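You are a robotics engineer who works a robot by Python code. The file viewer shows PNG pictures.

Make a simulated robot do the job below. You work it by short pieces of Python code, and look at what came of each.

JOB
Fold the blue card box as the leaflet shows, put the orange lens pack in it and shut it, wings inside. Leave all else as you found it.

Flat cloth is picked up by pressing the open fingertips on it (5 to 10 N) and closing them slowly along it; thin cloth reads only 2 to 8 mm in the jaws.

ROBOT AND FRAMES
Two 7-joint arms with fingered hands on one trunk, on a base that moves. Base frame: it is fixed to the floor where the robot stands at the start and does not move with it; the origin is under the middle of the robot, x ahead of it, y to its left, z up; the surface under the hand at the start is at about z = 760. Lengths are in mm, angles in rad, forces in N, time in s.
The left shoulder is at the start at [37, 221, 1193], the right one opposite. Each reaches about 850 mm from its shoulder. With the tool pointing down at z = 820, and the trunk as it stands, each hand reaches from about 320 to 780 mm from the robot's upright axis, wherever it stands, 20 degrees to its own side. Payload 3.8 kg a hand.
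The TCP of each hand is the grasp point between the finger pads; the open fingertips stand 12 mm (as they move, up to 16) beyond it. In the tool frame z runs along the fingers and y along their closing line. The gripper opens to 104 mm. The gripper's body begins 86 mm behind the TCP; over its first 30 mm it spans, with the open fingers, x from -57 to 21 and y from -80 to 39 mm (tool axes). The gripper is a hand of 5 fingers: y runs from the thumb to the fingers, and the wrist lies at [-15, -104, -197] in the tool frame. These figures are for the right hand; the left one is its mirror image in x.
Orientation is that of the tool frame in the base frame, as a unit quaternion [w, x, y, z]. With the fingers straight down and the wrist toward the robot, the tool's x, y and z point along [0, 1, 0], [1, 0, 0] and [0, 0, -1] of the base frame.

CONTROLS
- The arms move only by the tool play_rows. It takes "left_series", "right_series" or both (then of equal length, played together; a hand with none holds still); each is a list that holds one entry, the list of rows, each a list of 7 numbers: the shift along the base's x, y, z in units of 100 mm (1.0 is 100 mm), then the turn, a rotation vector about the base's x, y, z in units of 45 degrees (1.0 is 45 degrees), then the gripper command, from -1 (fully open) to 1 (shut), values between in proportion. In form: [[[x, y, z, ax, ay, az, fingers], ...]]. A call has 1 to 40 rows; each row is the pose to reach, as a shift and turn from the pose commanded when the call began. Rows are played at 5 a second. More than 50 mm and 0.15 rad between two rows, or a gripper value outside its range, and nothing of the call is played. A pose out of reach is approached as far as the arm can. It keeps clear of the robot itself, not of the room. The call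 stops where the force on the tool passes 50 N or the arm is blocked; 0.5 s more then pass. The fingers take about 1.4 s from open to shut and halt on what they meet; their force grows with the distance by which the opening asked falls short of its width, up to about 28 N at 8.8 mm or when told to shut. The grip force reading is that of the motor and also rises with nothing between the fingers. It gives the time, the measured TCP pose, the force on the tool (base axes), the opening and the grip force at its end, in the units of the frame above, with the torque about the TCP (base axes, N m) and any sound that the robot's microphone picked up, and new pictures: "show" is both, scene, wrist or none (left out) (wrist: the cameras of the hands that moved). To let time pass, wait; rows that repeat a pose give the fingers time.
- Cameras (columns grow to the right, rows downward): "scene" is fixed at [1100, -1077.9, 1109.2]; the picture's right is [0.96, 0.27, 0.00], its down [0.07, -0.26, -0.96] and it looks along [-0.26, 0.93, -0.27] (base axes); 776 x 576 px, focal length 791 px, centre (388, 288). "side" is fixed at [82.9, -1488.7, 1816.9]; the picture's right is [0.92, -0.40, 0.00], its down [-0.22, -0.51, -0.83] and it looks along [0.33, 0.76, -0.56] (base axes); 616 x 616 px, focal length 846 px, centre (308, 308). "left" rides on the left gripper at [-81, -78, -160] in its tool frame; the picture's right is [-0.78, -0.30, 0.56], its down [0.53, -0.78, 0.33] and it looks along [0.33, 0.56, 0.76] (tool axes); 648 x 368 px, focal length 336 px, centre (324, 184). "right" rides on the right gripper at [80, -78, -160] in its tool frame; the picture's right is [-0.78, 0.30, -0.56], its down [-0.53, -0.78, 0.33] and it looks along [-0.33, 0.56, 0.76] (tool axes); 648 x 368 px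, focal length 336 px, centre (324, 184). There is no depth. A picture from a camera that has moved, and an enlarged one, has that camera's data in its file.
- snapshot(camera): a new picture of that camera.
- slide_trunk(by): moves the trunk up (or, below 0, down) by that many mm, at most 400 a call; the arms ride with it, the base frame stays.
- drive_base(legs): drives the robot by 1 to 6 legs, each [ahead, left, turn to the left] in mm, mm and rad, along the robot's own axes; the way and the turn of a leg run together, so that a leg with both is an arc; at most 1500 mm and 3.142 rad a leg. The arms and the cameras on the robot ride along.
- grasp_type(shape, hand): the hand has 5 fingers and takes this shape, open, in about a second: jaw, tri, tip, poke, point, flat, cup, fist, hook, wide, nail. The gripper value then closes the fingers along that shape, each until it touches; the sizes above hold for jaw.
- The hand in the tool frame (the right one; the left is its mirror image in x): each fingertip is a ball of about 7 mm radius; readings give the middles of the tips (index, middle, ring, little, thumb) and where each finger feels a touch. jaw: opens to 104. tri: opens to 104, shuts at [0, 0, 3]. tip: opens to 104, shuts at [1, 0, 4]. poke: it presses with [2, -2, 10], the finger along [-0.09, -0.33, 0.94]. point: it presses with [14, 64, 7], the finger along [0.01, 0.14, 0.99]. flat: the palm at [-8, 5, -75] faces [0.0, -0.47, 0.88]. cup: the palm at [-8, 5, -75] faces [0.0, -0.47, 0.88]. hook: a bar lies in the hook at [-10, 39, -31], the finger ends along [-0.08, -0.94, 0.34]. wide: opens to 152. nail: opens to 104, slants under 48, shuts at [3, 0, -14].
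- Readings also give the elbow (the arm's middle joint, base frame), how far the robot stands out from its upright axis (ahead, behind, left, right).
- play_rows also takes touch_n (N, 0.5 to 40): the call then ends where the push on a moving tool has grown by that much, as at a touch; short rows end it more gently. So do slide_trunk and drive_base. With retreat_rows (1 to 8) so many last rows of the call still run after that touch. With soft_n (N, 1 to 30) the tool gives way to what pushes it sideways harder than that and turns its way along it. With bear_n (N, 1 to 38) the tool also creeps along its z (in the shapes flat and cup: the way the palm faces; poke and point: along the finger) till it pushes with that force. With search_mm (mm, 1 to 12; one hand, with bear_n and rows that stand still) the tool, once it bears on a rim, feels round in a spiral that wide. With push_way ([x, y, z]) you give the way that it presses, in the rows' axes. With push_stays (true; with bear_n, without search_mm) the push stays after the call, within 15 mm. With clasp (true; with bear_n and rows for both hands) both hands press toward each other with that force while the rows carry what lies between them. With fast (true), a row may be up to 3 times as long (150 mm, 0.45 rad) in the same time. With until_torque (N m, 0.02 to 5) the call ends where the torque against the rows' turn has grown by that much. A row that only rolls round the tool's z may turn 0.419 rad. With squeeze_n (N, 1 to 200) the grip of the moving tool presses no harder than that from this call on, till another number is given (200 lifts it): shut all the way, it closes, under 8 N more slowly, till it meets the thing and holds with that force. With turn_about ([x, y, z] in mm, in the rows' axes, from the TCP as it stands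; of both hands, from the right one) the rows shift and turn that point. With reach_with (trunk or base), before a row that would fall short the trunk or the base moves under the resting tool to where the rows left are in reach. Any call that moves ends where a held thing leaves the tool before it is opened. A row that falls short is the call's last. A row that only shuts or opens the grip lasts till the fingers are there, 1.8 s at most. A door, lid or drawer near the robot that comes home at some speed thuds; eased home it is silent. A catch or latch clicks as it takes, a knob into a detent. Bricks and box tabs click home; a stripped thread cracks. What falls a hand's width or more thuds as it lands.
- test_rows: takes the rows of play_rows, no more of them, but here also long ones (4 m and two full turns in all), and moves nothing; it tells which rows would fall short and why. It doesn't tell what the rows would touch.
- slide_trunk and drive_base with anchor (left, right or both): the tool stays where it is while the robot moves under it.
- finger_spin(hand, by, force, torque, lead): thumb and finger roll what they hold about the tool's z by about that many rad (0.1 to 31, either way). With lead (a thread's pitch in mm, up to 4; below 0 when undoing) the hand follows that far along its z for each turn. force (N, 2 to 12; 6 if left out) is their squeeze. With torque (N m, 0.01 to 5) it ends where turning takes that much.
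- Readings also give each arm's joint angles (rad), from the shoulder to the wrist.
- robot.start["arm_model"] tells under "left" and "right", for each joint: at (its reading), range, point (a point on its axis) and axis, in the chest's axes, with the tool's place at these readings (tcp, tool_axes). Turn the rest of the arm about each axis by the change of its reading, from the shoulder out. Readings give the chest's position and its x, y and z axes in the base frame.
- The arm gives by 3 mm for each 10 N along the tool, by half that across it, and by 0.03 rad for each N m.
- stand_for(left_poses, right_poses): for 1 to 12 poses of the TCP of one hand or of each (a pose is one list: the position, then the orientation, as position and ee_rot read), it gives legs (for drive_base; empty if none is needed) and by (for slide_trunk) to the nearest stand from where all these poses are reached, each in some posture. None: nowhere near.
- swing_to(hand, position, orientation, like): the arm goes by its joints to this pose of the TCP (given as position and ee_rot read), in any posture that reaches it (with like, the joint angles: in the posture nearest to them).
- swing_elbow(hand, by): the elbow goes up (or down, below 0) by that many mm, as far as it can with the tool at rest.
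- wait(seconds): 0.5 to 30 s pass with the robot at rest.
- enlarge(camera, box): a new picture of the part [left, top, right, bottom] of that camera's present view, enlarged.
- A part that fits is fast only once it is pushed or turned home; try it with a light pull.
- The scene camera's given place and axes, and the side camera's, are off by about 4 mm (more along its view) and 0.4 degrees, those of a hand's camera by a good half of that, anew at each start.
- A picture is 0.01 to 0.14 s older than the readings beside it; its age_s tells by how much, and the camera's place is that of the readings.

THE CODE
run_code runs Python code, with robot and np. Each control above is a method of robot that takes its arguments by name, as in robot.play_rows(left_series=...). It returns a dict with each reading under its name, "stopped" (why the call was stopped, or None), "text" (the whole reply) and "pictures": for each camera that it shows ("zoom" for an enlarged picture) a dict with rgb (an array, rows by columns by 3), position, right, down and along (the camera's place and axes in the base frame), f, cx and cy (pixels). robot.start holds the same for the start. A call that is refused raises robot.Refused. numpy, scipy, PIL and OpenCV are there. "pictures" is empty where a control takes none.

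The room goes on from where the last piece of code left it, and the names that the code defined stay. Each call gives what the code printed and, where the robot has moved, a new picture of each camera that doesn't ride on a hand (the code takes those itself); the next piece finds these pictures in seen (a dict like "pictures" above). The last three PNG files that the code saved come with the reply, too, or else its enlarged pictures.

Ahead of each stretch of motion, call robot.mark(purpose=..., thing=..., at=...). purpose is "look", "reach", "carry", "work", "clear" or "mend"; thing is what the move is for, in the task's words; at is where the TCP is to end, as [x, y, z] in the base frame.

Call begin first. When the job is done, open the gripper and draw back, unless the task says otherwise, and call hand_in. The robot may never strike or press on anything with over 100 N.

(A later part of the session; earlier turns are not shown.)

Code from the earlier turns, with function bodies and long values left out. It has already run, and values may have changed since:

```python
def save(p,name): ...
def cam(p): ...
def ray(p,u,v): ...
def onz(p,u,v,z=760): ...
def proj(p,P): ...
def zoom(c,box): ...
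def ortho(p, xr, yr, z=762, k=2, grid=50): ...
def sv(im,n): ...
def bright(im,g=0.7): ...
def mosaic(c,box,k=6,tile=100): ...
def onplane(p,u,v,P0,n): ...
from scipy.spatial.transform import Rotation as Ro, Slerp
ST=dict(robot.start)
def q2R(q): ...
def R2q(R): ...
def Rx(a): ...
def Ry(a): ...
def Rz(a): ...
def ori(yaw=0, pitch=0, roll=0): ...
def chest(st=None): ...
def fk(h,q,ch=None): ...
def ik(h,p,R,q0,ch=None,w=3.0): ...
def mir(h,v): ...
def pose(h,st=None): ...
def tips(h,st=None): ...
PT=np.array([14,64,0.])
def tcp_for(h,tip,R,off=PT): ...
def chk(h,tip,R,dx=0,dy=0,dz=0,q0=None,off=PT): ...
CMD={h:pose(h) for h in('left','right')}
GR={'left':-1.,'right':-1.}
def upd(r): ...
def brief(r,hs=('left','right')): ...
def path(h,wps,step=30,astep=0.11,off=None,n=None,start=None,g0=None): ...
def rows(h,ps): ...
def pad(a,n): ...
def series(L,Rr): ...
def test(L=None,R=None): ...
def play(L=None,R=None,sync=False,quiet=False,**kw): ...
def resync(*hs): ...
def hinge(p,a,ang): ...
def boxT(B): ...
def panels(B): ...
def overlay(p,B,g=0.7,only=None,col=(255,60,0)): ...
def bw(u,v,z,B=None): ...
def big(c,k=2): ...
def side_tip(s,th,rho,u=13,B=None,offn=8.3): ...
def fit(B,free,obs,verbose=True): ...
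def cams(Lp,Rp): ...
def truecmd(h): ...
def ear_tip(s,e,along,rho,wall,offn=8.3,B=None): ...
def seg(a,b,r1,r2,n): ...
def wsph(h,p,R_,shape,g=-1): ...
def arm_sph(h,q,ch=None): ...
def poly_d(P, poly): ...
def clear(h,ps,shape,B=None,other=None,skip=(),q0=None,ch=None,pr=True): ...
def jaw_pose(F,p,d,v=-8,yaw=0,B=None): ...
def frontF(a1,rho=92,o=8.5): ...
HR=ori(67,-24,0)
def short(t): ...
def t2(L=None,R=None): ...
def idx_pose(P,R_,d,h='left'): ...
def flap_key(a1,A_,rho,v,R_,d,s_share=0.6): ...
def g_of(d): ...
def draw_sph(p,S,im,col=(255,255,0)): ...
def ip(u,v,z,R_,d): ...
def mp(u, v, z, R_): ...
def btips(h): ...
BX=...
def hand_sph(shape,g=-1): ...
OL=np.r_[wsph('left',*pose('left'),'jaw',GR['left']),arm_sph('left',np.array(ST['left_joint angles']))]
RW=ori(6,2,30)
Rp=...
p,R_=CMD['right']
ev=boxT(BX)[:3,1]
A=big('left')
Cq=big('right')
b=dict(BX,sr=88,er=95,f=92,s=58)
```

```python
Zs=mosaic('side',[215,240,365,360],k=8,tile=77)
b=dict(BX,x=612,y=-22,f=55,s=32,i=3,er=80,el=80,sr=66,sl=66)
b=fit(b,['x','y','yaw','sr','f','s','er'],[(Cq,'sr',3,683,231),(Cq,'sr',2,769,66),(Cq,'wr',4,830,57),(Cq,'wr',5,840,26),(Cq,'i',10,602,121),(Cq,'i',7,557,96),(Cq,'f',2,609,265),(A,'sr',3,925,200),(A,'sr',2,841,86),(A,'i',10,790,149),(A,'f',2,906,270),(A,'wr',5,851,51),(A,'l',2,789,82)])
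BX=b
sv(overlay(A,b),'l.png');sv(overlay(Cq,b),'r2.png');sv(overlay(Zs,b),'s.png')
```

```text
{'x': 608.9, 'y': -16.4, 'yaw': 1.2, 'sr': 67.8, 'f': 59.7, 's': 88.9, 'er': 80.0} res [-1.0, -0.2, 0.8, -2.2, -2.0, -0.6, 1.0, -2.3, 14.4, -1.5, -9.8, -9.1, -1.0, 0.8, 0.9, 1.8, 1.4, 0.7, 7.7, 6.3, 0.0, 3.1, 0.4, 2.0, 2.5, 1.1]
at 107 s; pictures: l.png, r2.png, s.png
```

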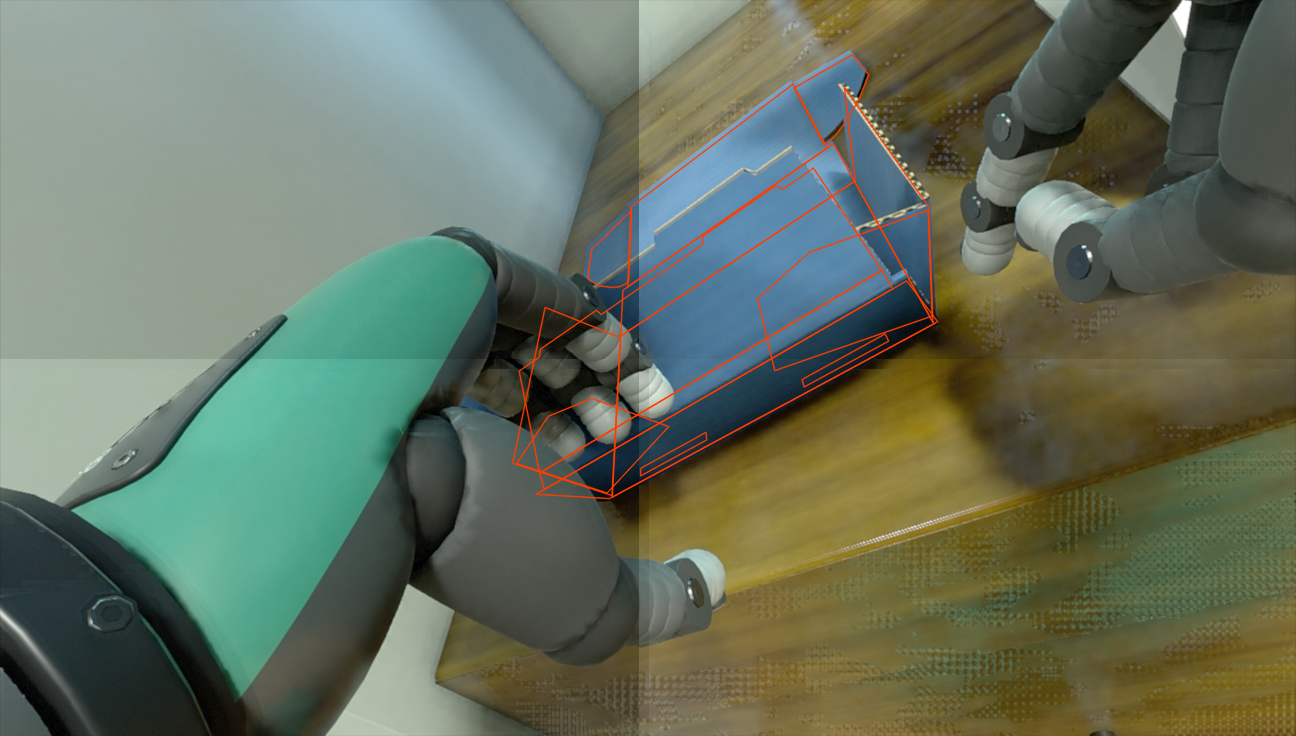

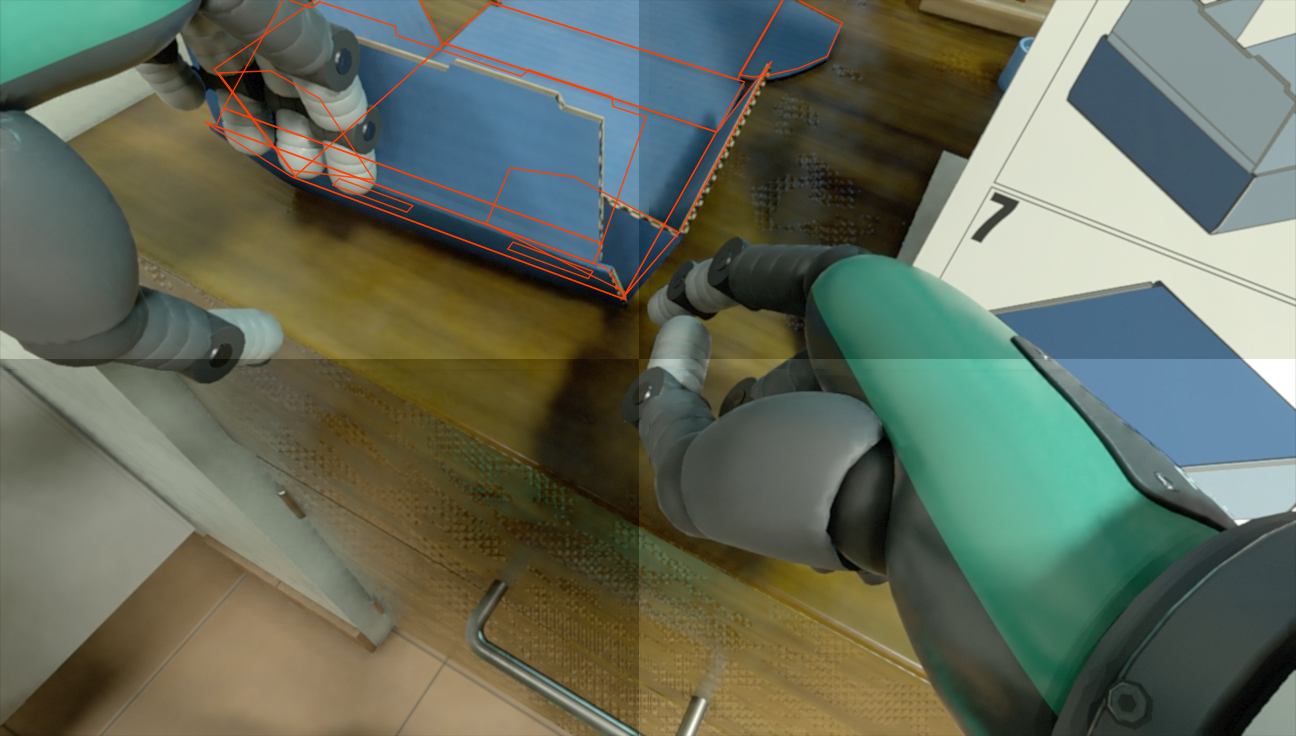

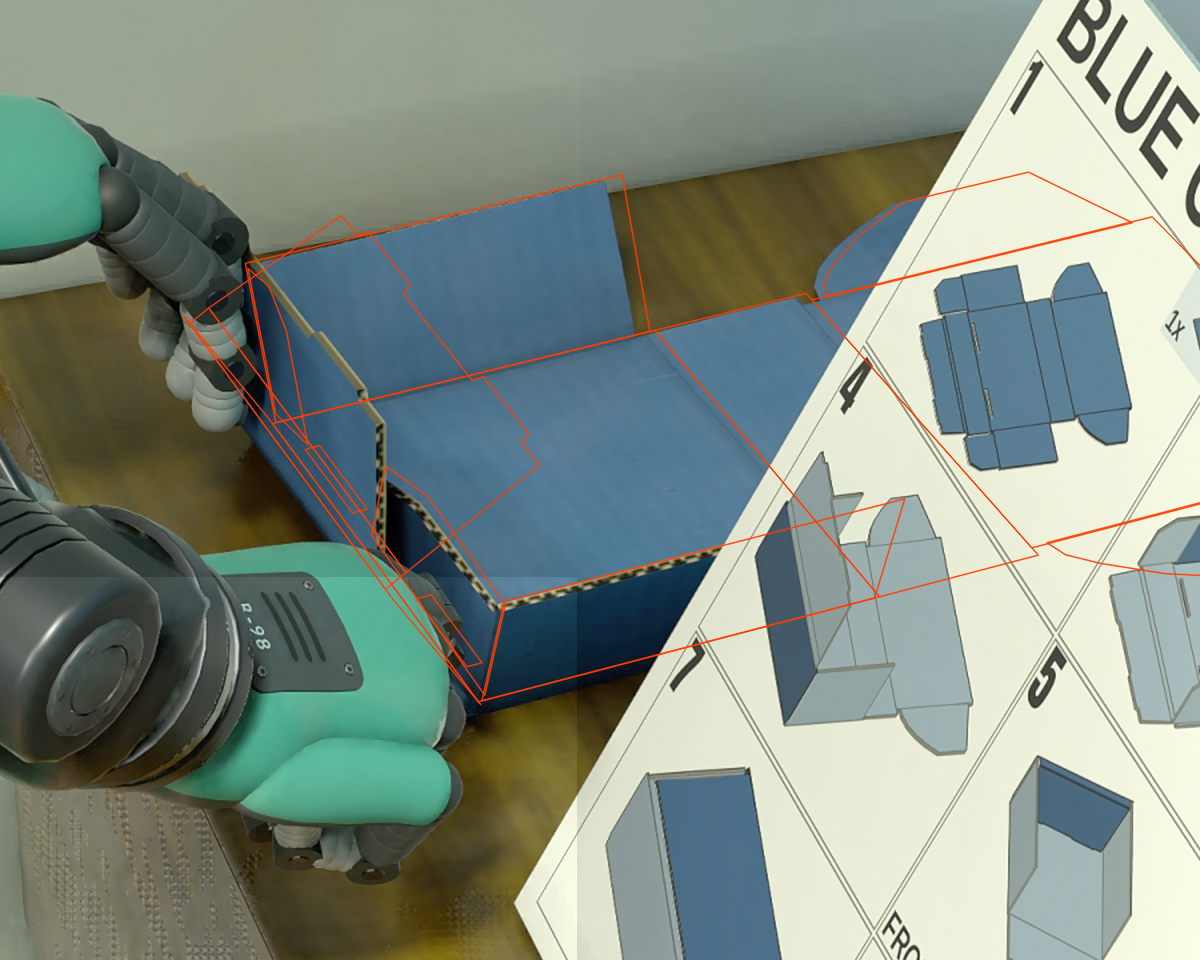

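```python
b=dict(BX,s=30,i=2)
BX=fit(b,['x','y','yaw','sr','f','s'],[(Cq,'sr',3,683,231),(Cq,'sr',2,769,66),(Cq,'wr',4,830,57),(Cq,'wr',5,840,26),(Cq,'i',10,602,121),(Cq,'i',8,557,96),(Cq,'f',2,609,265),(A,'sr',3,925,200),(A,'sr',2,841,86),(A,'i',10,790,149),(A,'f',2,906,270),(A,'wr',5,851,51),(A,'l',2,789,82)])
BX.update(sl=66,el=80,er=80)
yb=BX['yaw']
HG=ori(yb+88,-18,0)
def rg(u,v,z,d,R_=None):  # right index tip at (u,v,z)
    R_=HG if R_ is None else R_
    return (bw(u,v,z)-R_@np.array([6,d/2,4.]),R_,g_of(d))
OL=np.r_[wsph('left',*pose('left'),'jaw',GR['left']),arm_sph('left',np.array(ST['left_joint angles']))]
resync('right'); print(truecmd('right')); CMD['right']=(CMD['right'][0],RW)
hov=rg(76,-20,80,92)
Rp=path('right',[(CMD['right'][0]+[0,0,45],ori(10,0,26)),(np.array([590,-115,875]),ori(40,-10,12)),(hov[0],HG)],step=30)
o=clear('right',Rp,'point',BX,OL); t2(R=Rp)
dn=[(hov[0],HG,-1),rg(78,-20,50,94),rg(78,-20,10,94),rg(78,-20,7.5,70)]
o=clear('right',dn,'jaw',[BX,BX,BX,dict(BX,sr=89,er=90)],OL,skip=('base',)); t2(R=Rp+dn)
for ps in dn[2:]:
    H=wsph('right',ps[0],ps[1],'jaw',ps[2]); print((np.linalg.inv(boxT(BX))@np.c_[H[-5:,:3],np.ones(5)].T).T[:,:3])
```

```text
{'x': 608.3, 'y': -18.2, 'yaw': 1.6, 'sr': 69.5, 'f': 61.9, 's': 26.4} res [-0.5, -0.3, 0.7, -2.7, -1.5, -0.5, 1.1, -2.3, -0.6, -1.2, -1.2, -1.4, 1.4, -0.2, 1.2, 1.2, 1.0, 0.5, 1.8, 1.0, 0.9, 0.7, 0.5, 1.9, 2.6, 1.1]
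[ 0.1  0.7 -0.2]
right {'b_sr': (25, 0), 'b_er': (25, 0), 'b_f': (20, 0), 'b_s': (18, 0), 'b_i': (0, 3), 'other': (34, 0)} q [1.07, 0.25, -0.82, 1.1, 1.07, -1.55, -0.98] elb [ 417.1 -273.2 1046.6]
every row is in reach
right {'desk': (2, 3), 'b_sr': (-5, 3), 'b_b': (5, 3)} q [0.96, 0.12, -0.7, 0.91, 0.88, -1.45, -1.12] elb [ 404.8 -236.1 1020.2]
every row is in reach
[[  81.6  -88.5   91.1]
 [  81.4  -93.6   78.5]
 [  81.3  -98.7   66. ]
 [  81.1 -103.8   53.5]
 [  80.9 -108.9   40.9]]
[[ 82.2 -70.4  82.7]
 [ 82.1 -74.3  69.8]
 [ 82.  -78.3  56.9]
 [ 81.8 -82.2  43.9]
 [ 81.7 -86.1  31. ]]
at 107 s; pictures: scene, side
```

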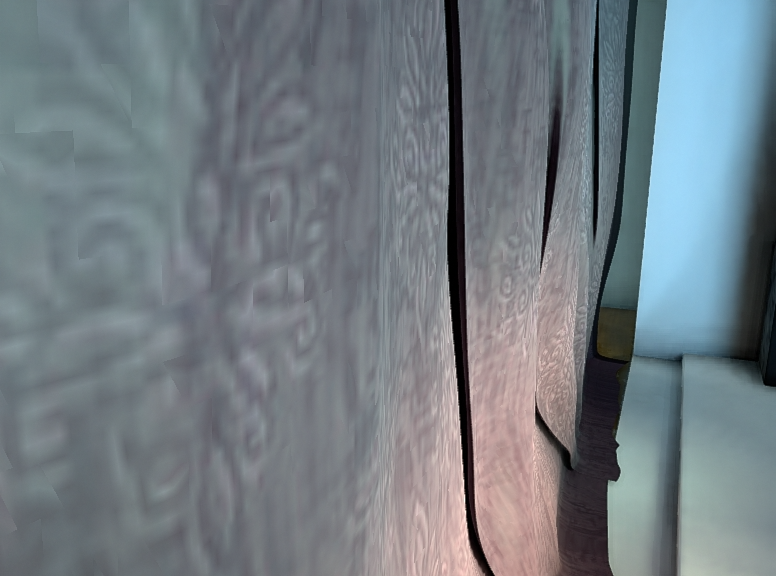

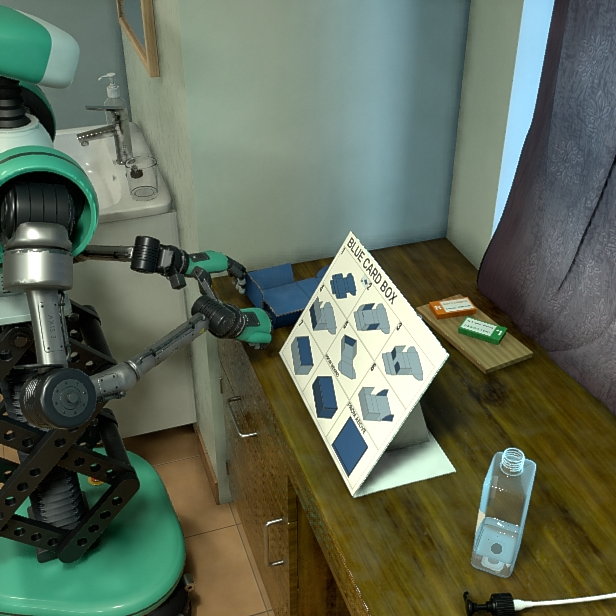

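```python
robot.mark(purpose='mend',thing='right side wall and base of the blue card box (hold them)',at=list(map(float,dn[2][0])))
Rp=path('right',[(CMD['right'][0]+[0,-8,55],ori(10,0,27)),(np.array([580,-128,895]),ori(36,-9,14)),(np.array([655,-100,885]),ori(70,-16,4)),(hov[0],HG)],step=32)
o=clear('right',Rp,'point',BX,OL)
r=play(R=Rp)
r=upd(robot.grasp_type(shape='jaw',hand='right')); GR['right']=-1
Rp=path('right',[rg(78,-20,50,96),rg(78,-20,11,96)],step=18)
r=play(R=Rp); print(btips('right'))
A=big('left');Cq=big('right')
sv(overlay(A,BX),'l.png');sv(overlay(Cq,BX),'r2.png')
```

```text
right {'b_sr': (27, 0), 'b_er': (28, 0), 'b_f': (25, 0), 'b_s': (23, 0), 'b_i': (14, 2)} q [1.07, 0.26, -0.83, 1.1, 1.08, -1.55, -0.98] elb [ 417.5 -274.1 1047.5]
t 111.3 stopped: None
  left tcp [538.7, -12.7, 816.9] F [-0.1, 0.0, -0.4] T [0.01, 0.0, -0.04] w 42.7 gf 0.0 elb [183.3, 252.5, 902.7] idx [567.8 -15.6 823.5] th [512.7 -16.4 803.7]
  right tcp [690.2, -78.1, 859.3] F [0.1, -0.6, 0.0] T [0.01, 0.05, 0.02] w 96.1 gf 0.2 elb [420.4, -271.8, 1054.7] idx [675.8 -18.9 838.7] th [673.4 -39.6 874.2]
  | right joints allow a turn about the tool's z of: [3.142, -0.524]
t 113.6 stopped: None
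  left tcp [538.6, -12.8, 817.0] F [-0.2, 1.2, -0.3] T [-0.02, 0.06, -0.01] w 42.7 gf 0.1 elb [183.3, 252.5, 902.7] idx [567.7 -15.7 823.6] th [512.6 -16.5 803.8]
  right tcp [693.0, -80.7, 791.2] F [-0.2, -0.6, 0.5] T [0.01, 0.03, 0.01] w 86.2 gf 0.1 elb [411.8, -256.9, 1036.1] idx [687.7 -34.8 771.3] th [ 692.8 -128.6  804. ]
  | right joints allow a turn about the tool's z of: [2.793, -0.349]
[[  78.9  -18.9    9.3]
 [  95.5  -18.3    9.9]
 [ 111.8  -17.9   12.5]
 [ 127.8  -14.    27.4]
 [  81.4 -112.7   42. ]]
at 114 s; pictures: scene, side, l.png, r2.png
```

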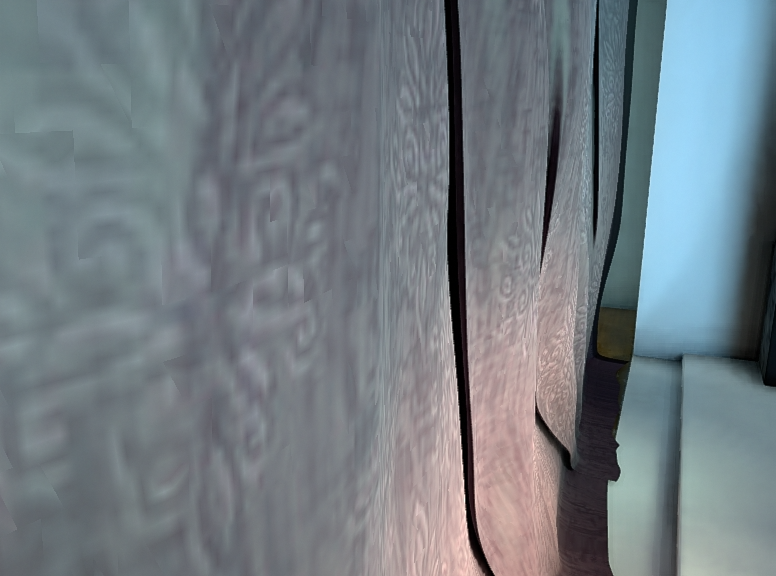

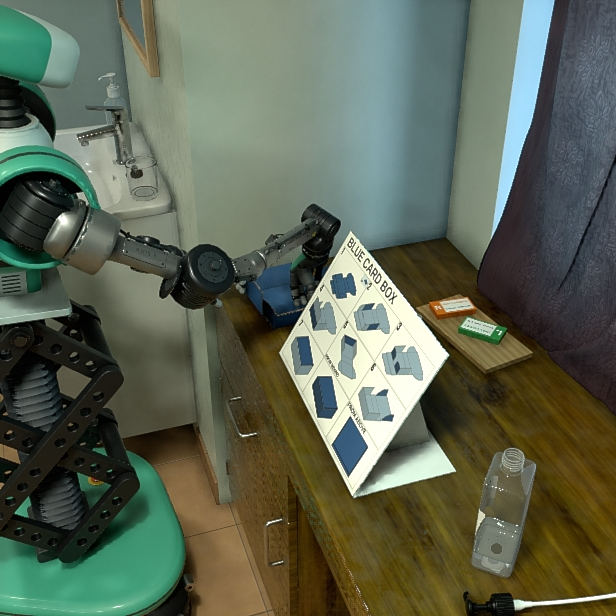

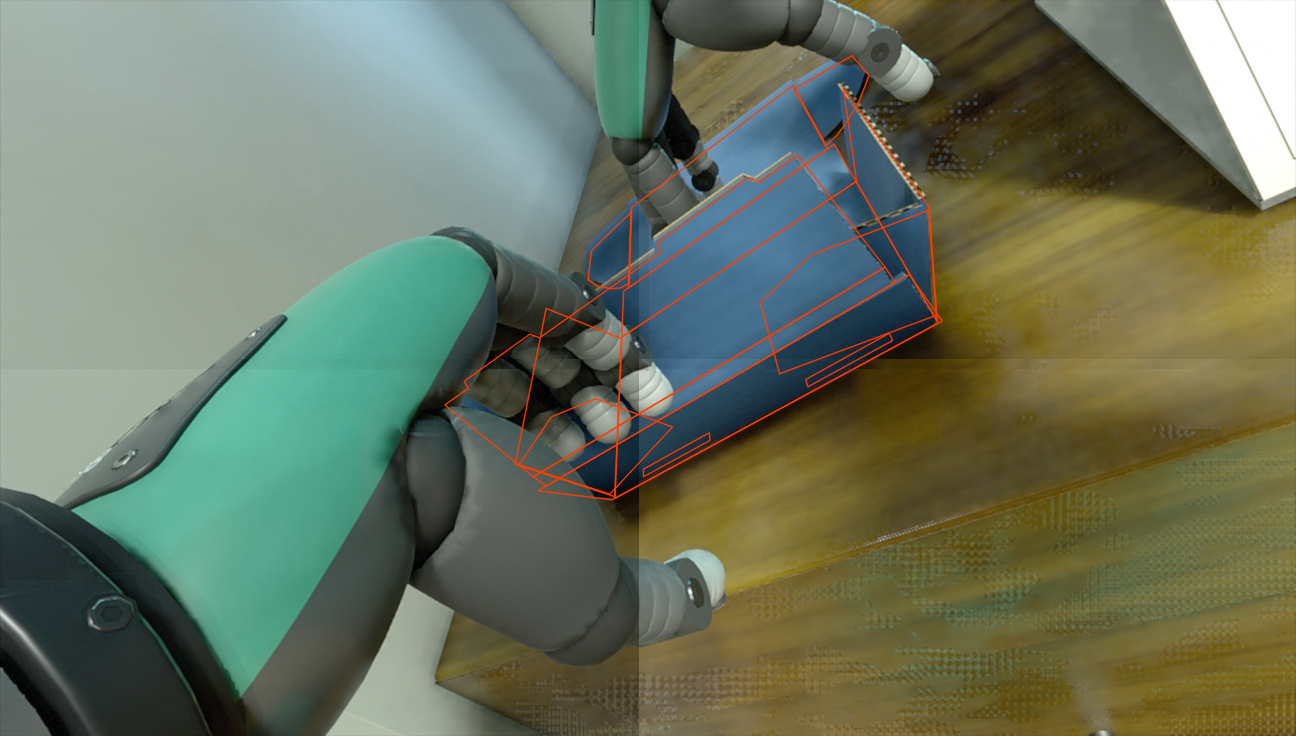

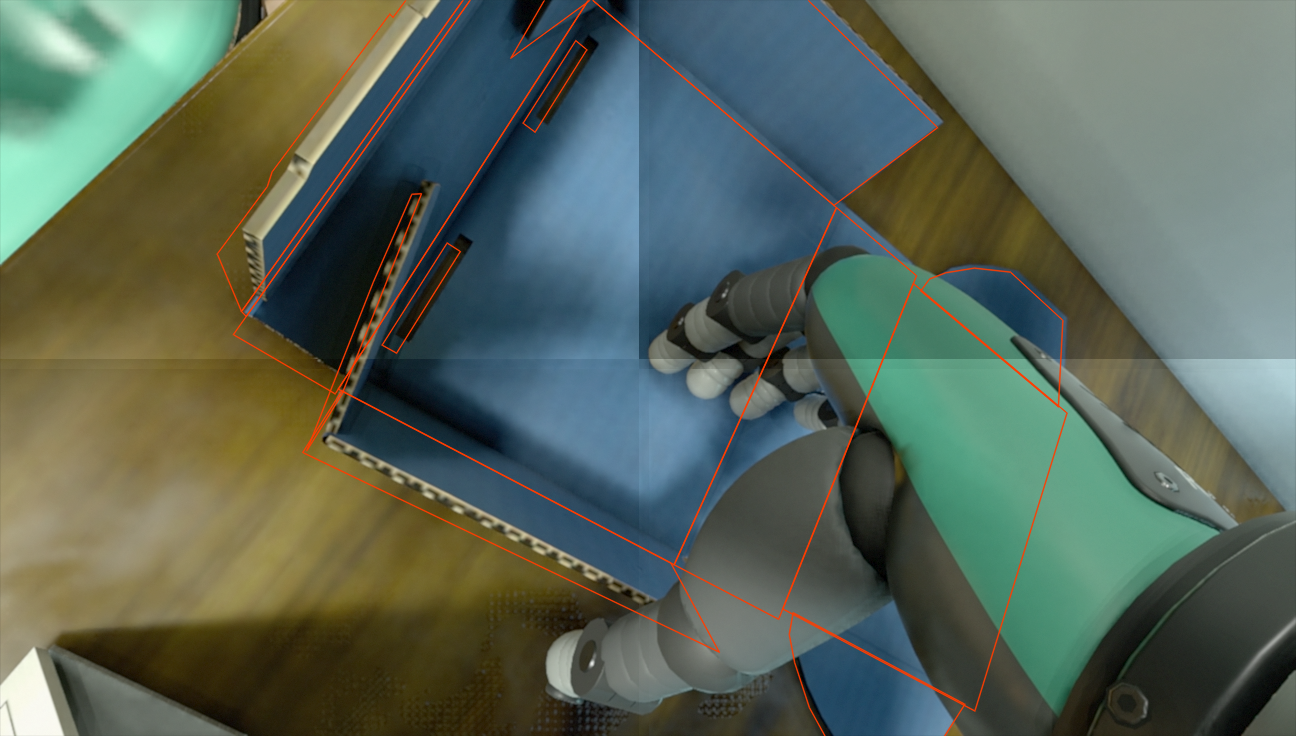

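```python
print(BX, GR)
print(btips('left')); print(btips('right'))
```

```text
{'x': 608.2884953143679, 'y': -18.167898036315332, 'yaw': 1.5858987948345253, 'z': 762.0, 'sl': 66, 'sr': 69.4642352497281, 'el': 80, 'er': 80, 'f': 61.9433695565562, 's': 26.423621600059928, 'i': 2, 'b': 0, 'l': 0, 'wl': 0, 'wr': 0} {'left': 0.16504854368932032, 'right': -0.6395147313691508}
[[-40.5   3.6  61.6]
 [-42.3  21.1  62.2]
 [-44.7  36.6  66.3]
 [-48.   52.2  77.4]
 [-95.6   4.3  41.8]]
[[  78.9  -18.9    9.3]
 [  95.5  -18.3    9.9]
 [ 111.8  -17.9   12.5]
 [ 127.8  -14.    27.4]
 [  81.4 -112.7   42. ]]
at 114 s; pictures: none, as the robot has not moved
```

```python
pL=big('left'); pR=big('right'); pS=mosaic('side',[250,180,400,300],k=6,tile=100)
sv(overlay(pL,BX),'L.png'); sv(overlay(pR,BX),'R.png'); sv(overlay(pS,BX),'S.png')
```

```text
at 114 s; pictures: L.png, R.png, S.png
```

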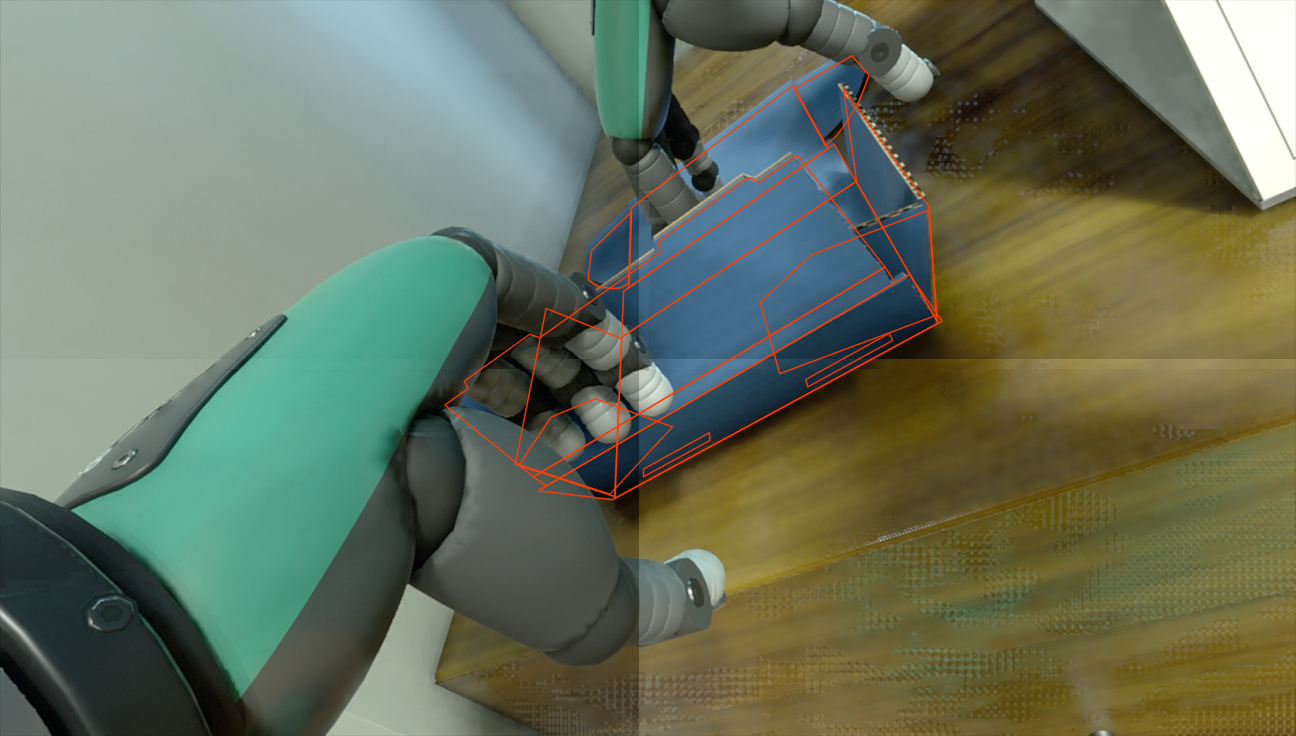

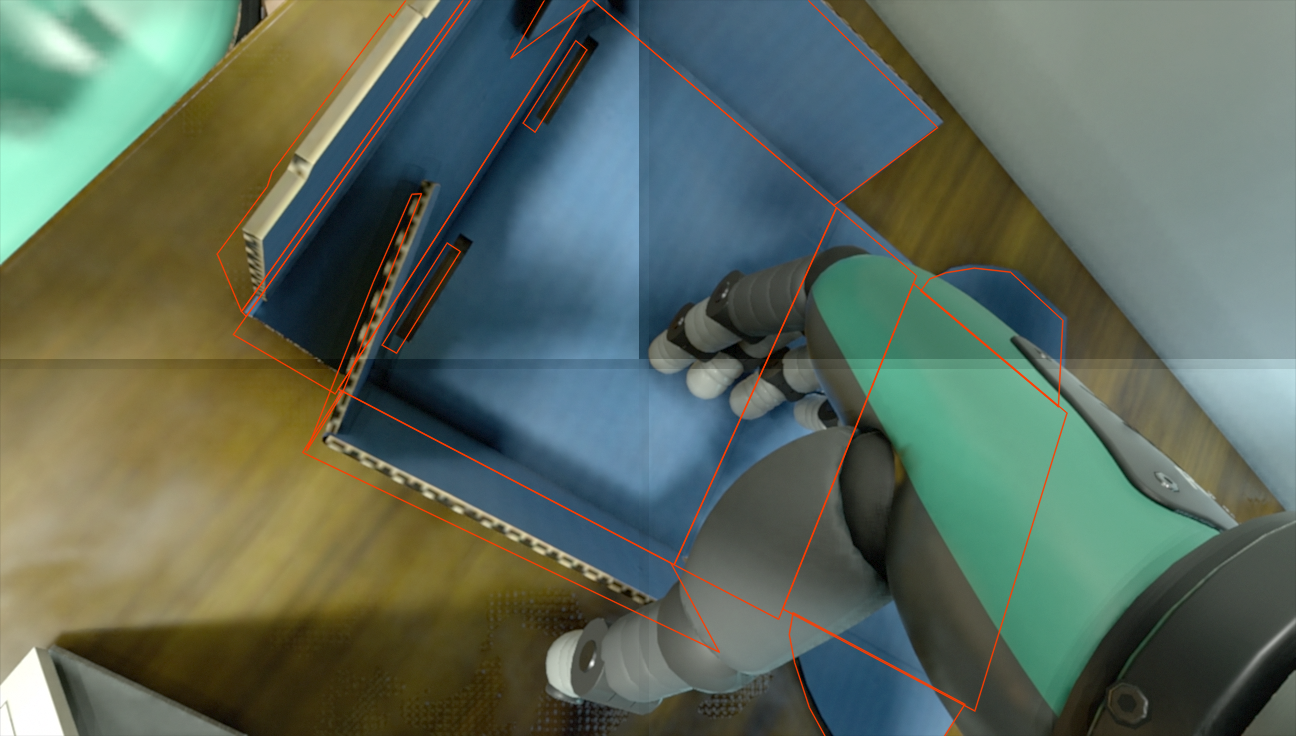

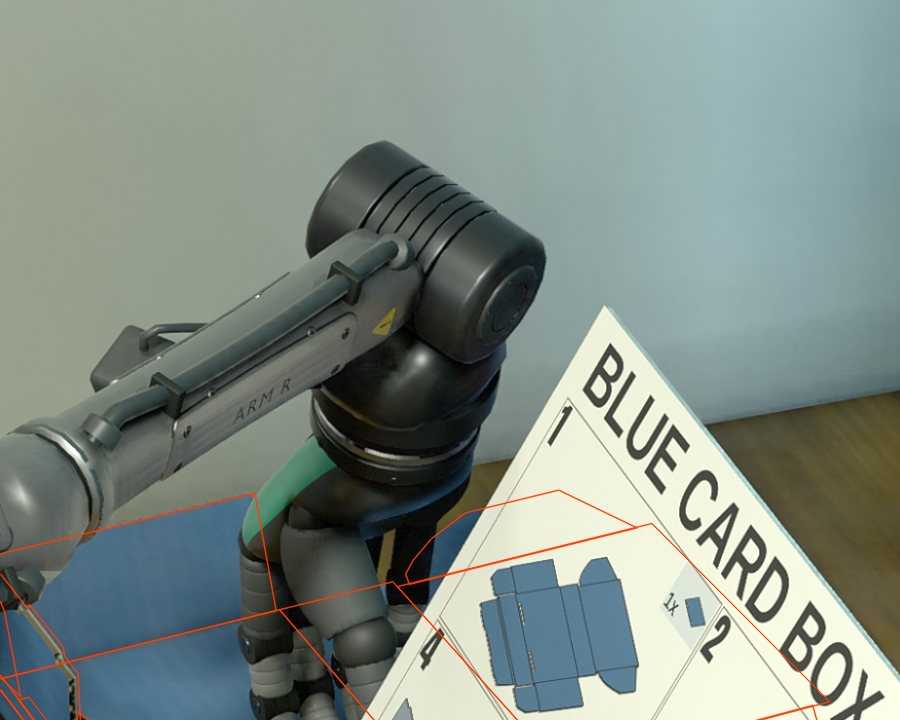

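```python
pS=mosaic('side',[190,220,340,340],k=6,tile=100)
sv(bright(pR['rgb'],0.6),'R.png'); sv(overlay(pS,BX),'S.png'); sv(bright(pL['rgb'],0.6),'L.png')
```

```text
at 114 s; pictures: R.png, S.png, L.png
```

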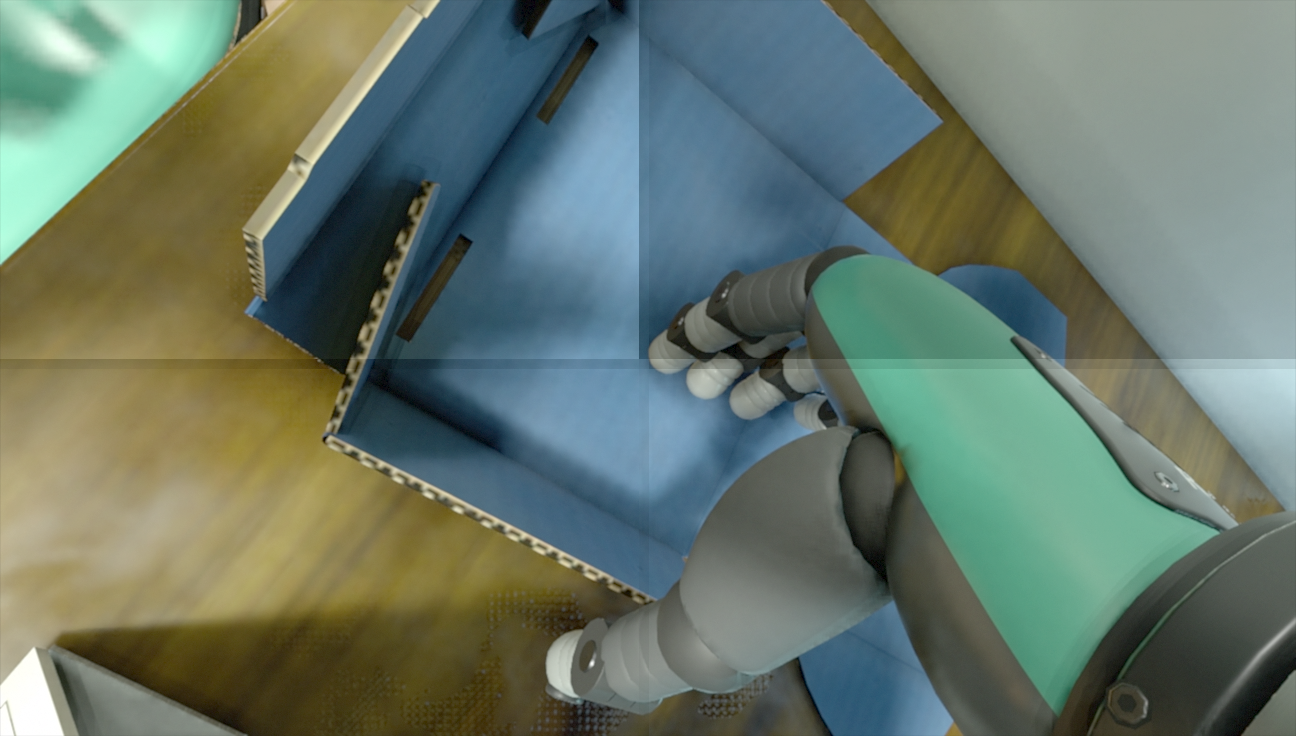

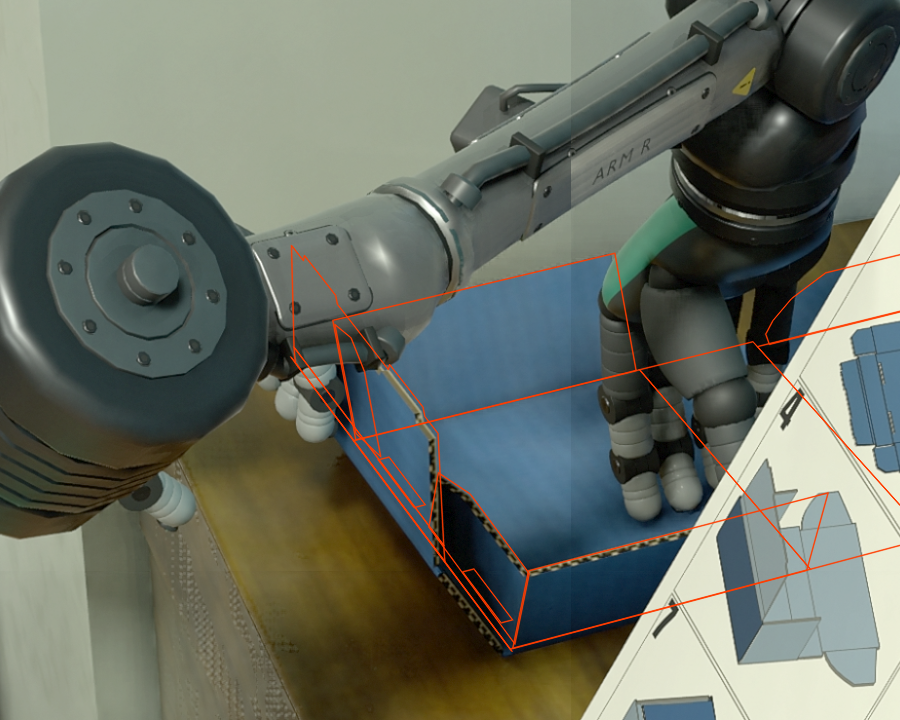

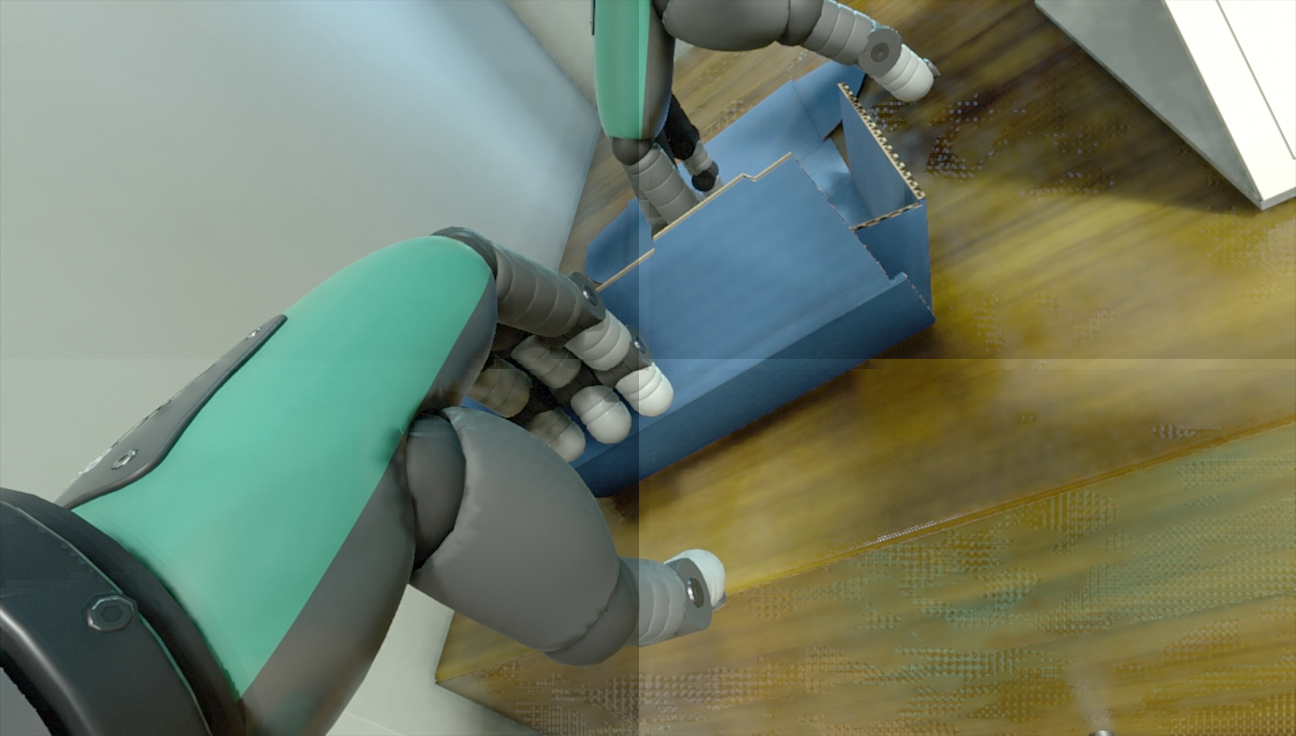

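```python
obs=[(pR,'slotr',0,461,235),(pR,'slotr',1,473,242),(pR,'slotr',2,409,341),(pR,'slotr',3,397,334),
(pR,'slotl',0,537,117),(pR,'slotl',1,547,124),(pR,'slotl',2,599,42),(pR,'slotl',3,589,36),
(pR,'sl',2,943,121),(pR,'sr',3,327,439),(pR,'f',2,249,313),(pR,'i',10,253,234),(pR,'er',3,429,183),
(pL,'sr',3,924,198),(pL,'sr',2,843,85),(pL,'f',2,903,274),(pL,'i',10,791,154),(pL,'base',3,933,318),
(pS,'sr',3,528,572),(pS,'i',10,433,432),(pS,'base',3,513,650),(pS,'sl',2,613,254)]
B2=fit(BX,['x','y','yaw','sl','sr','f','s','er'],obs)
for d in [96,85,80,76,72,70]:
    for sr in [80,85,88,90]:
        ps=[rg(78,-20,7.5,d)]
        H=wsph('right',*ps[0][:2],'jaw',ps[0][2]); P=panels(dict(BX,sr=sr))['sr']
        dd=poly_d(H[:,:3],P)-H[:,3]-1.3
        print(d,sr,round(dd.min(),1),int(dd.argmin()),end=' | ')
    print()
```

```text
{'x': 610.5, 'y': -14.7, 'yaw': 1.1, 'sl': 59.2, 'sr': 67.6, 'f': 60.8, 's': 28.1, 'er': 80.1} res [-0.7, 0.7, -0.4, 1.2, -0.2, 1.5, -0.8, 1.1, -0.8, 0.8, -0.2, 1.5, -0.4, 1.8, -0.7, 0.8, 0.2, -0.6, -2.6, 1.7, -0.3, 1.9, -1.5, 0.7, -0.8, 1.8, -0.8, 3.3, -1.0, 2.2, -1.7, 1.8, -1.5, 2.2, -2.2, 2.4, 0.7, -1.5, 1.5, -1.4, -0.9, -2.7, 0.4, -2.4]
96 80 11.5 54 | 96 85 15.3 53 | 96 88 17.1 53 | 96 90 18.4 53 | 
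85 80 0.7 54 | 85 85 4.7 54 | 85 88 7.1 54 | 85 90 8.4 53 | 
80 80 -3.8 54 | 80 85 0.2 54 | 80 88 2.7 54 | 80 90 4.3 54 | 
76 80 -7.3 54 | 76 85 -3.2 54 | 76 88 -0.8 54 | 76 90 0.8 54 | 
72 80 -10.6 54 | 72 85 -6.6 54 | 72 88 -4.3 54 | 72 90 -2.7 54 | 
70 80 -9.1 54 | 70 85 -8.3 54 | 70 88 -6.0 54 | 70 90 -4.5 54 | 
at 114 s; pictures: none, as the robot has not moved
```

```python
BX=dict(BX,x=610.3,y=-15.8,yaw=1.2,sl=64,sr=68,f=61,s=28,i=2)
print(btips('right')); print(btips('left'))
u0,v0,_=btips('right')[0]
for d in [84,80,78,76,74,72]:
    out=[]
    for sr in [85,88,90]:
        ps=[rg(u0,v0,8.3,d)]
        H=wsph('right',*ps[0][:2],'jaw',ps[0][2]); P=panels(dict(BX,sr=sr))['sr']
        dd=poly_d(H[:,:3],P)-H[:,3]-1.3
        out.append((sr,round(dd.min(),1)))
    print(d,out)
RH=[rg(u0,v0,8.3,78)]
SR=clear('right',RH,'jaw',dict(BX,sr=89,f=90,s=50,i=40))[0]
yw=3
keys=[(-35,80,26,53),(-28,87,27,51),(-10,90,28,50),(11,90.5,30,52),(25,84,29,54),(35,73,26,58),(40,57,20,57),(36,43,14,49),(27,31,10,37),(16,22,7,26)]
for (u,z,pt,d) in keys:
    R_=ori(yw,pt,0); ps=ip(u,0,z,R_,d)
    H=wsph('left',ps[0],ps[1],'jaw',ps[2]); Hb=(np.c_[H[:,:3],np.ones(len(H))]@np.linalg.inv(boxT(BX)).T)[:,:3]
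    # flap angle that touches
    best=None
    for A in np.arange(0,181,1):
        B=dict(BX,f=90,s=A*0.55,i=A*0.45); P=panels(B)['i'][[0,1,10,11]]
        dd=poly_d(H[:,:3],P)-H[:,3]-1.3
        if dd.min()<0: best=(A,int(dd.argmin()))
    print((u,z,pt,d),'thumb',Hb[-1].round(1),'flap',best,end=' ')
    clear('left',[ps],'jaw',dict(BX,f=90,sr=89,sl=80),other=SR,skip=('i','s'))
```

```text
[[  77.   -20.7    9.3]
 [  93.5  -20.     9.9]
 [ 109.8  -19.5   12.5]
 [ 125.8  -15.4   27.4]
 [  80.1 -114.5   42. ]]
[[-42.6   1.   61.6]
 [-44.5  18.5  62.2]
 [-47.   34.   66.3]
 [-50.4  49.5  77.4]
 [-97.7   1.3  41.8]]
84 [(85, np.float64(4.5)), (88, np.float64(6.9)), (90, np.float64(8.5))]
80 [(85, np.float64(0.9)), (88, np.float64(3.3)), (90, np.float64(5.0))]
78 [(85, np.float64(-0.9)), (88, np.float64(1.6)), (90, np.float64(3.2))]
76 [(85, np.float64(-2.7)), (88, np.float64(-0.2)), (90, np.float64(1.4))]
74 [(85, np.float64(-4.4)), (88, np.float64(-1.9)), (90, np.float64(-0.3))]
72 [(85, np.float64(-6.1)), (88, np.float64(-3.7)), (90, np.float64(-2.1))]
right {'desk': (3, 0), 'b_base': (-1, 0), 'b_sr': (2, 0), 'b_i': (16, 0), 'b_b': (6, 0)} q [1.03, 0.18, -0.88, 0.91, 1.06, -1.39, -1.08] elb [ 412.8 -252.4 1034.3]
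(-35, 80, 26, 53) thumb [-83.7   4.5  58.6] flap None left {} q [0.12, 0.23, -0.95, 2.03, -0.79, -1.27, 1.06] elb [189.7 262.9 902.6]
(-28, 87, 27, 51) thumb [-74.5   4.5  65.6] flap None left {} q [0.14, 0.22, -0.94, 2.02, -0.78, -1.26, 1.06] elb [194.7 261.6 902.8]
(-10, 90, 28, 50) thumb [-55.3   4.6  68.3] flap None left {'b_f': (34, 0)} q [0.17, 0.21, -0.92, 1.99, -0.77, -1.24, 1.06] elb [205.7 258.5 903.7]
(11, 90.5, 30, 52) thumb [-35.2   4.6  66.2] flap (np.int64(28), 26) left {'b_el': (30, 0), 'b_f': (30, 0)} q [0.21, 0.2, -0.91, 1.93, -0.78, -1.19, 1.08] elb [216.2 256.7 905.1]
(25, 84, 29, 54) thumb [-23.4   4.5  59.6] flap (np.int64(50), 26) left {'b_el': (19, 0), 'b_er': (26, 0), 'b_f': (16, 0)} q [0.23, 0.19, -0.89, 1.88, -0.74, -1.17, 1.08] elb [224.4 252.9 906.3]
(35, 73, 26, 58) thumb [-18.2   4.3  49.4] flap (np.int64(72), 26) left {'b_el': (13, 0), 'b_er': (18, 0), 'b_f': (8, 0), 'other': (24, 0)} q [0.26, 0.17, -0.87, 1.84, -0.67, -1.17, 1.04] elb [231.4 247.9 907.2]
(40, 57, 20, 57) thumb [-14.4   4.3  39.4] flap (np.int64(97), 33) left {'desk': (33, 0), 'b_base': (32, 0), 'b_el': (10, 0), 'b_er': (14, 0), 'b_f': (5, 0), 'other': (15, 0)} q [0.29, 0.14, -0.83, 1.8, -0.55, -1.21, 0.97] elb [240.8 239.6 908.9]
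(36, 43, 14, 49) thumb [-12.2   4.5  33.1] flap (np.int64(122), 33) left {'desk': (27, 0), 'b_base': (25, 0), 'b_sl': (29, 0), 'b_el': (9, 0), 'b_er': (13, 0), 'b_f': (2, 0), 'other': (13, 0)} q [0.31, 0.11, -0.79, 1.77, -0.45, -1.26, 0.9] elb [248.4 231.8 910.6]
(27, 31, 10, 37) thumb [-10.    4.8  26.5] flap (np.int64(152), 33) left {'desk': (20, 0), 'b_base': (19, 0), 'b_sl': (26, 0), 'b_el': (7, 0), 'b_er': (13, 0), 'b_f': (0, 0), 'other': (16, 0)} q [0.32, 0.09, -0.77, 1.74, -0.38, -1.29, 0.87] elb [251.5 227.1 911.4]
(16, 22, 7, 26) thumb [-10.2   5.2  20.8] flap (np.int64(180), 47) left {'desk': (14, 0), 'b_base': (13, 0), 'b_sl': (25, 0), 'b_el': (6, 0), 'b_er': (14, 0), 'b_f': (0, 0), 'other': (22, 0)} q [0.32, 0.08, -0.76, 1.73, -0.35, -1.31, 0.84] elb [251.9 224.1 911.4]
at 114 s; pictures: none, as the robot has not moved
```

```python
tg=rg(u0,v0,9.3,76)
robot.mark(purpose='work',thing='blue card box (hold base, right side wall upright)',at=[float(a) for a in tg[0]])
a=rg(u0,v0,9.3,96)
rows=[a,a,a]+[rg(u0,v0,9.3,d) for d in (92,88,84,80,76,76)]
print(CMD['right'][0],a[0])
r=play(R=rows,bear_n=14,push_way=[0,0,-1],push_stays=True,squeeze_n=200)
print(btips('right'))
pL=big('left'); pR=big('right')
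sv(overlay(pL,dict(BX,sr=89)),'L.png'); sv(overlay(pR,dict(BX,sr=89)),'R.png')
```

```text
[692.5 -80.5 791.6] [693.4 -79.3 789.9]
Traceback (most recent call last):
  File "code65", line 6, in <module>
    r=play(R=rows,bear_n=14,push_way=[0,0,-1],push_stays=True,squeeze_n=200)
  File "code8", line 44, in play
    r=upd(robot.play_rows(**series(L,R),**kw))
                            ~~~~~~^^^^^
  File "code8", line 40, in series
    if Rr: kw['right_series']=[rows('right',pad(Rr,n))]
                               ~~~~^^^^^^^^^^^^^^^^^^^
TypeError: 'list' object is not callable
at 114 s; pictures: none, as the robot has not moved
```

```python
def rows(h,ps):
    p0,Rs=CMD[h]
    return [[*((p-p0)/100).tolist(),*(Ro.from_matrix(R@Rs.T).as_rotvec()/(np.pi/4)).tolist(),float(np.clip(g,-1,1))] for p,R,g in ps]
dl=CMD['right'][0]-a[0]
def rg2(d):
    p,R_,g=rg(u0,v0,9.3,d); return (p+dl,R_,g)
Rp=[rg2(96)]*3+[rg2(d) for d in (92,88,84,80,77,77)]
robot.mark(purpose='work',thing='blue card box (hold base, right side wall upright)',at=[float(x) for x in Rp[-1][0]])
r=play(R=Rp,bear_n=14,push_way=[0,0,-1],push_stays=True)
print(btips('right'))
pL=big('left'); pR=big('right')
sv(overlay(pL,dict(BX,sr=89)),'L.png'); sv(overlay(pR,dict(BX,sr=89)),'R.png')
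```

```text
! right off by [ 0.6 -1.1 -2.9]
t 116.0 stopped: None
  left tcp [538.2, -12.9, 818.4] F [0.0, -0.1, 0.4] T [0.0, 0.0, -0.02] w 42.7 gf 0.1 elb [183.3, 252.5, 902.7] idx [567.3 -15.7 825.1] th [512.2 -16.7 805.1]
  right tcp [693.2, -72.5, 785.8] F [0.2, -4.5, 13.5] T [0.35, 0.13, 0.03] w 62.8 gf 0.1 elb [412.5, -248.6, 1036.9] idx [688.5 -39.9 770.4] th [ 692.8 -112.8  796.8]
  | right_still pressing with: 14
  | right_touch: [[9.7, 37.9, 12.1], [-7.2, 38.9, 10.9], -, -, -]
  | right joints allow a turn about the tool's z of: [2.793, -0.349]
[[ 77.6 -25.7   8.4]
 [ 94.2 -22.    7.9]
 [110.5 -19.5  10.5]
 [126.2 -14.7  22.6]
 [ 80.5 -98.7  34.8]]
at 116 s; pictures: scene, side, L.png, R.png
```

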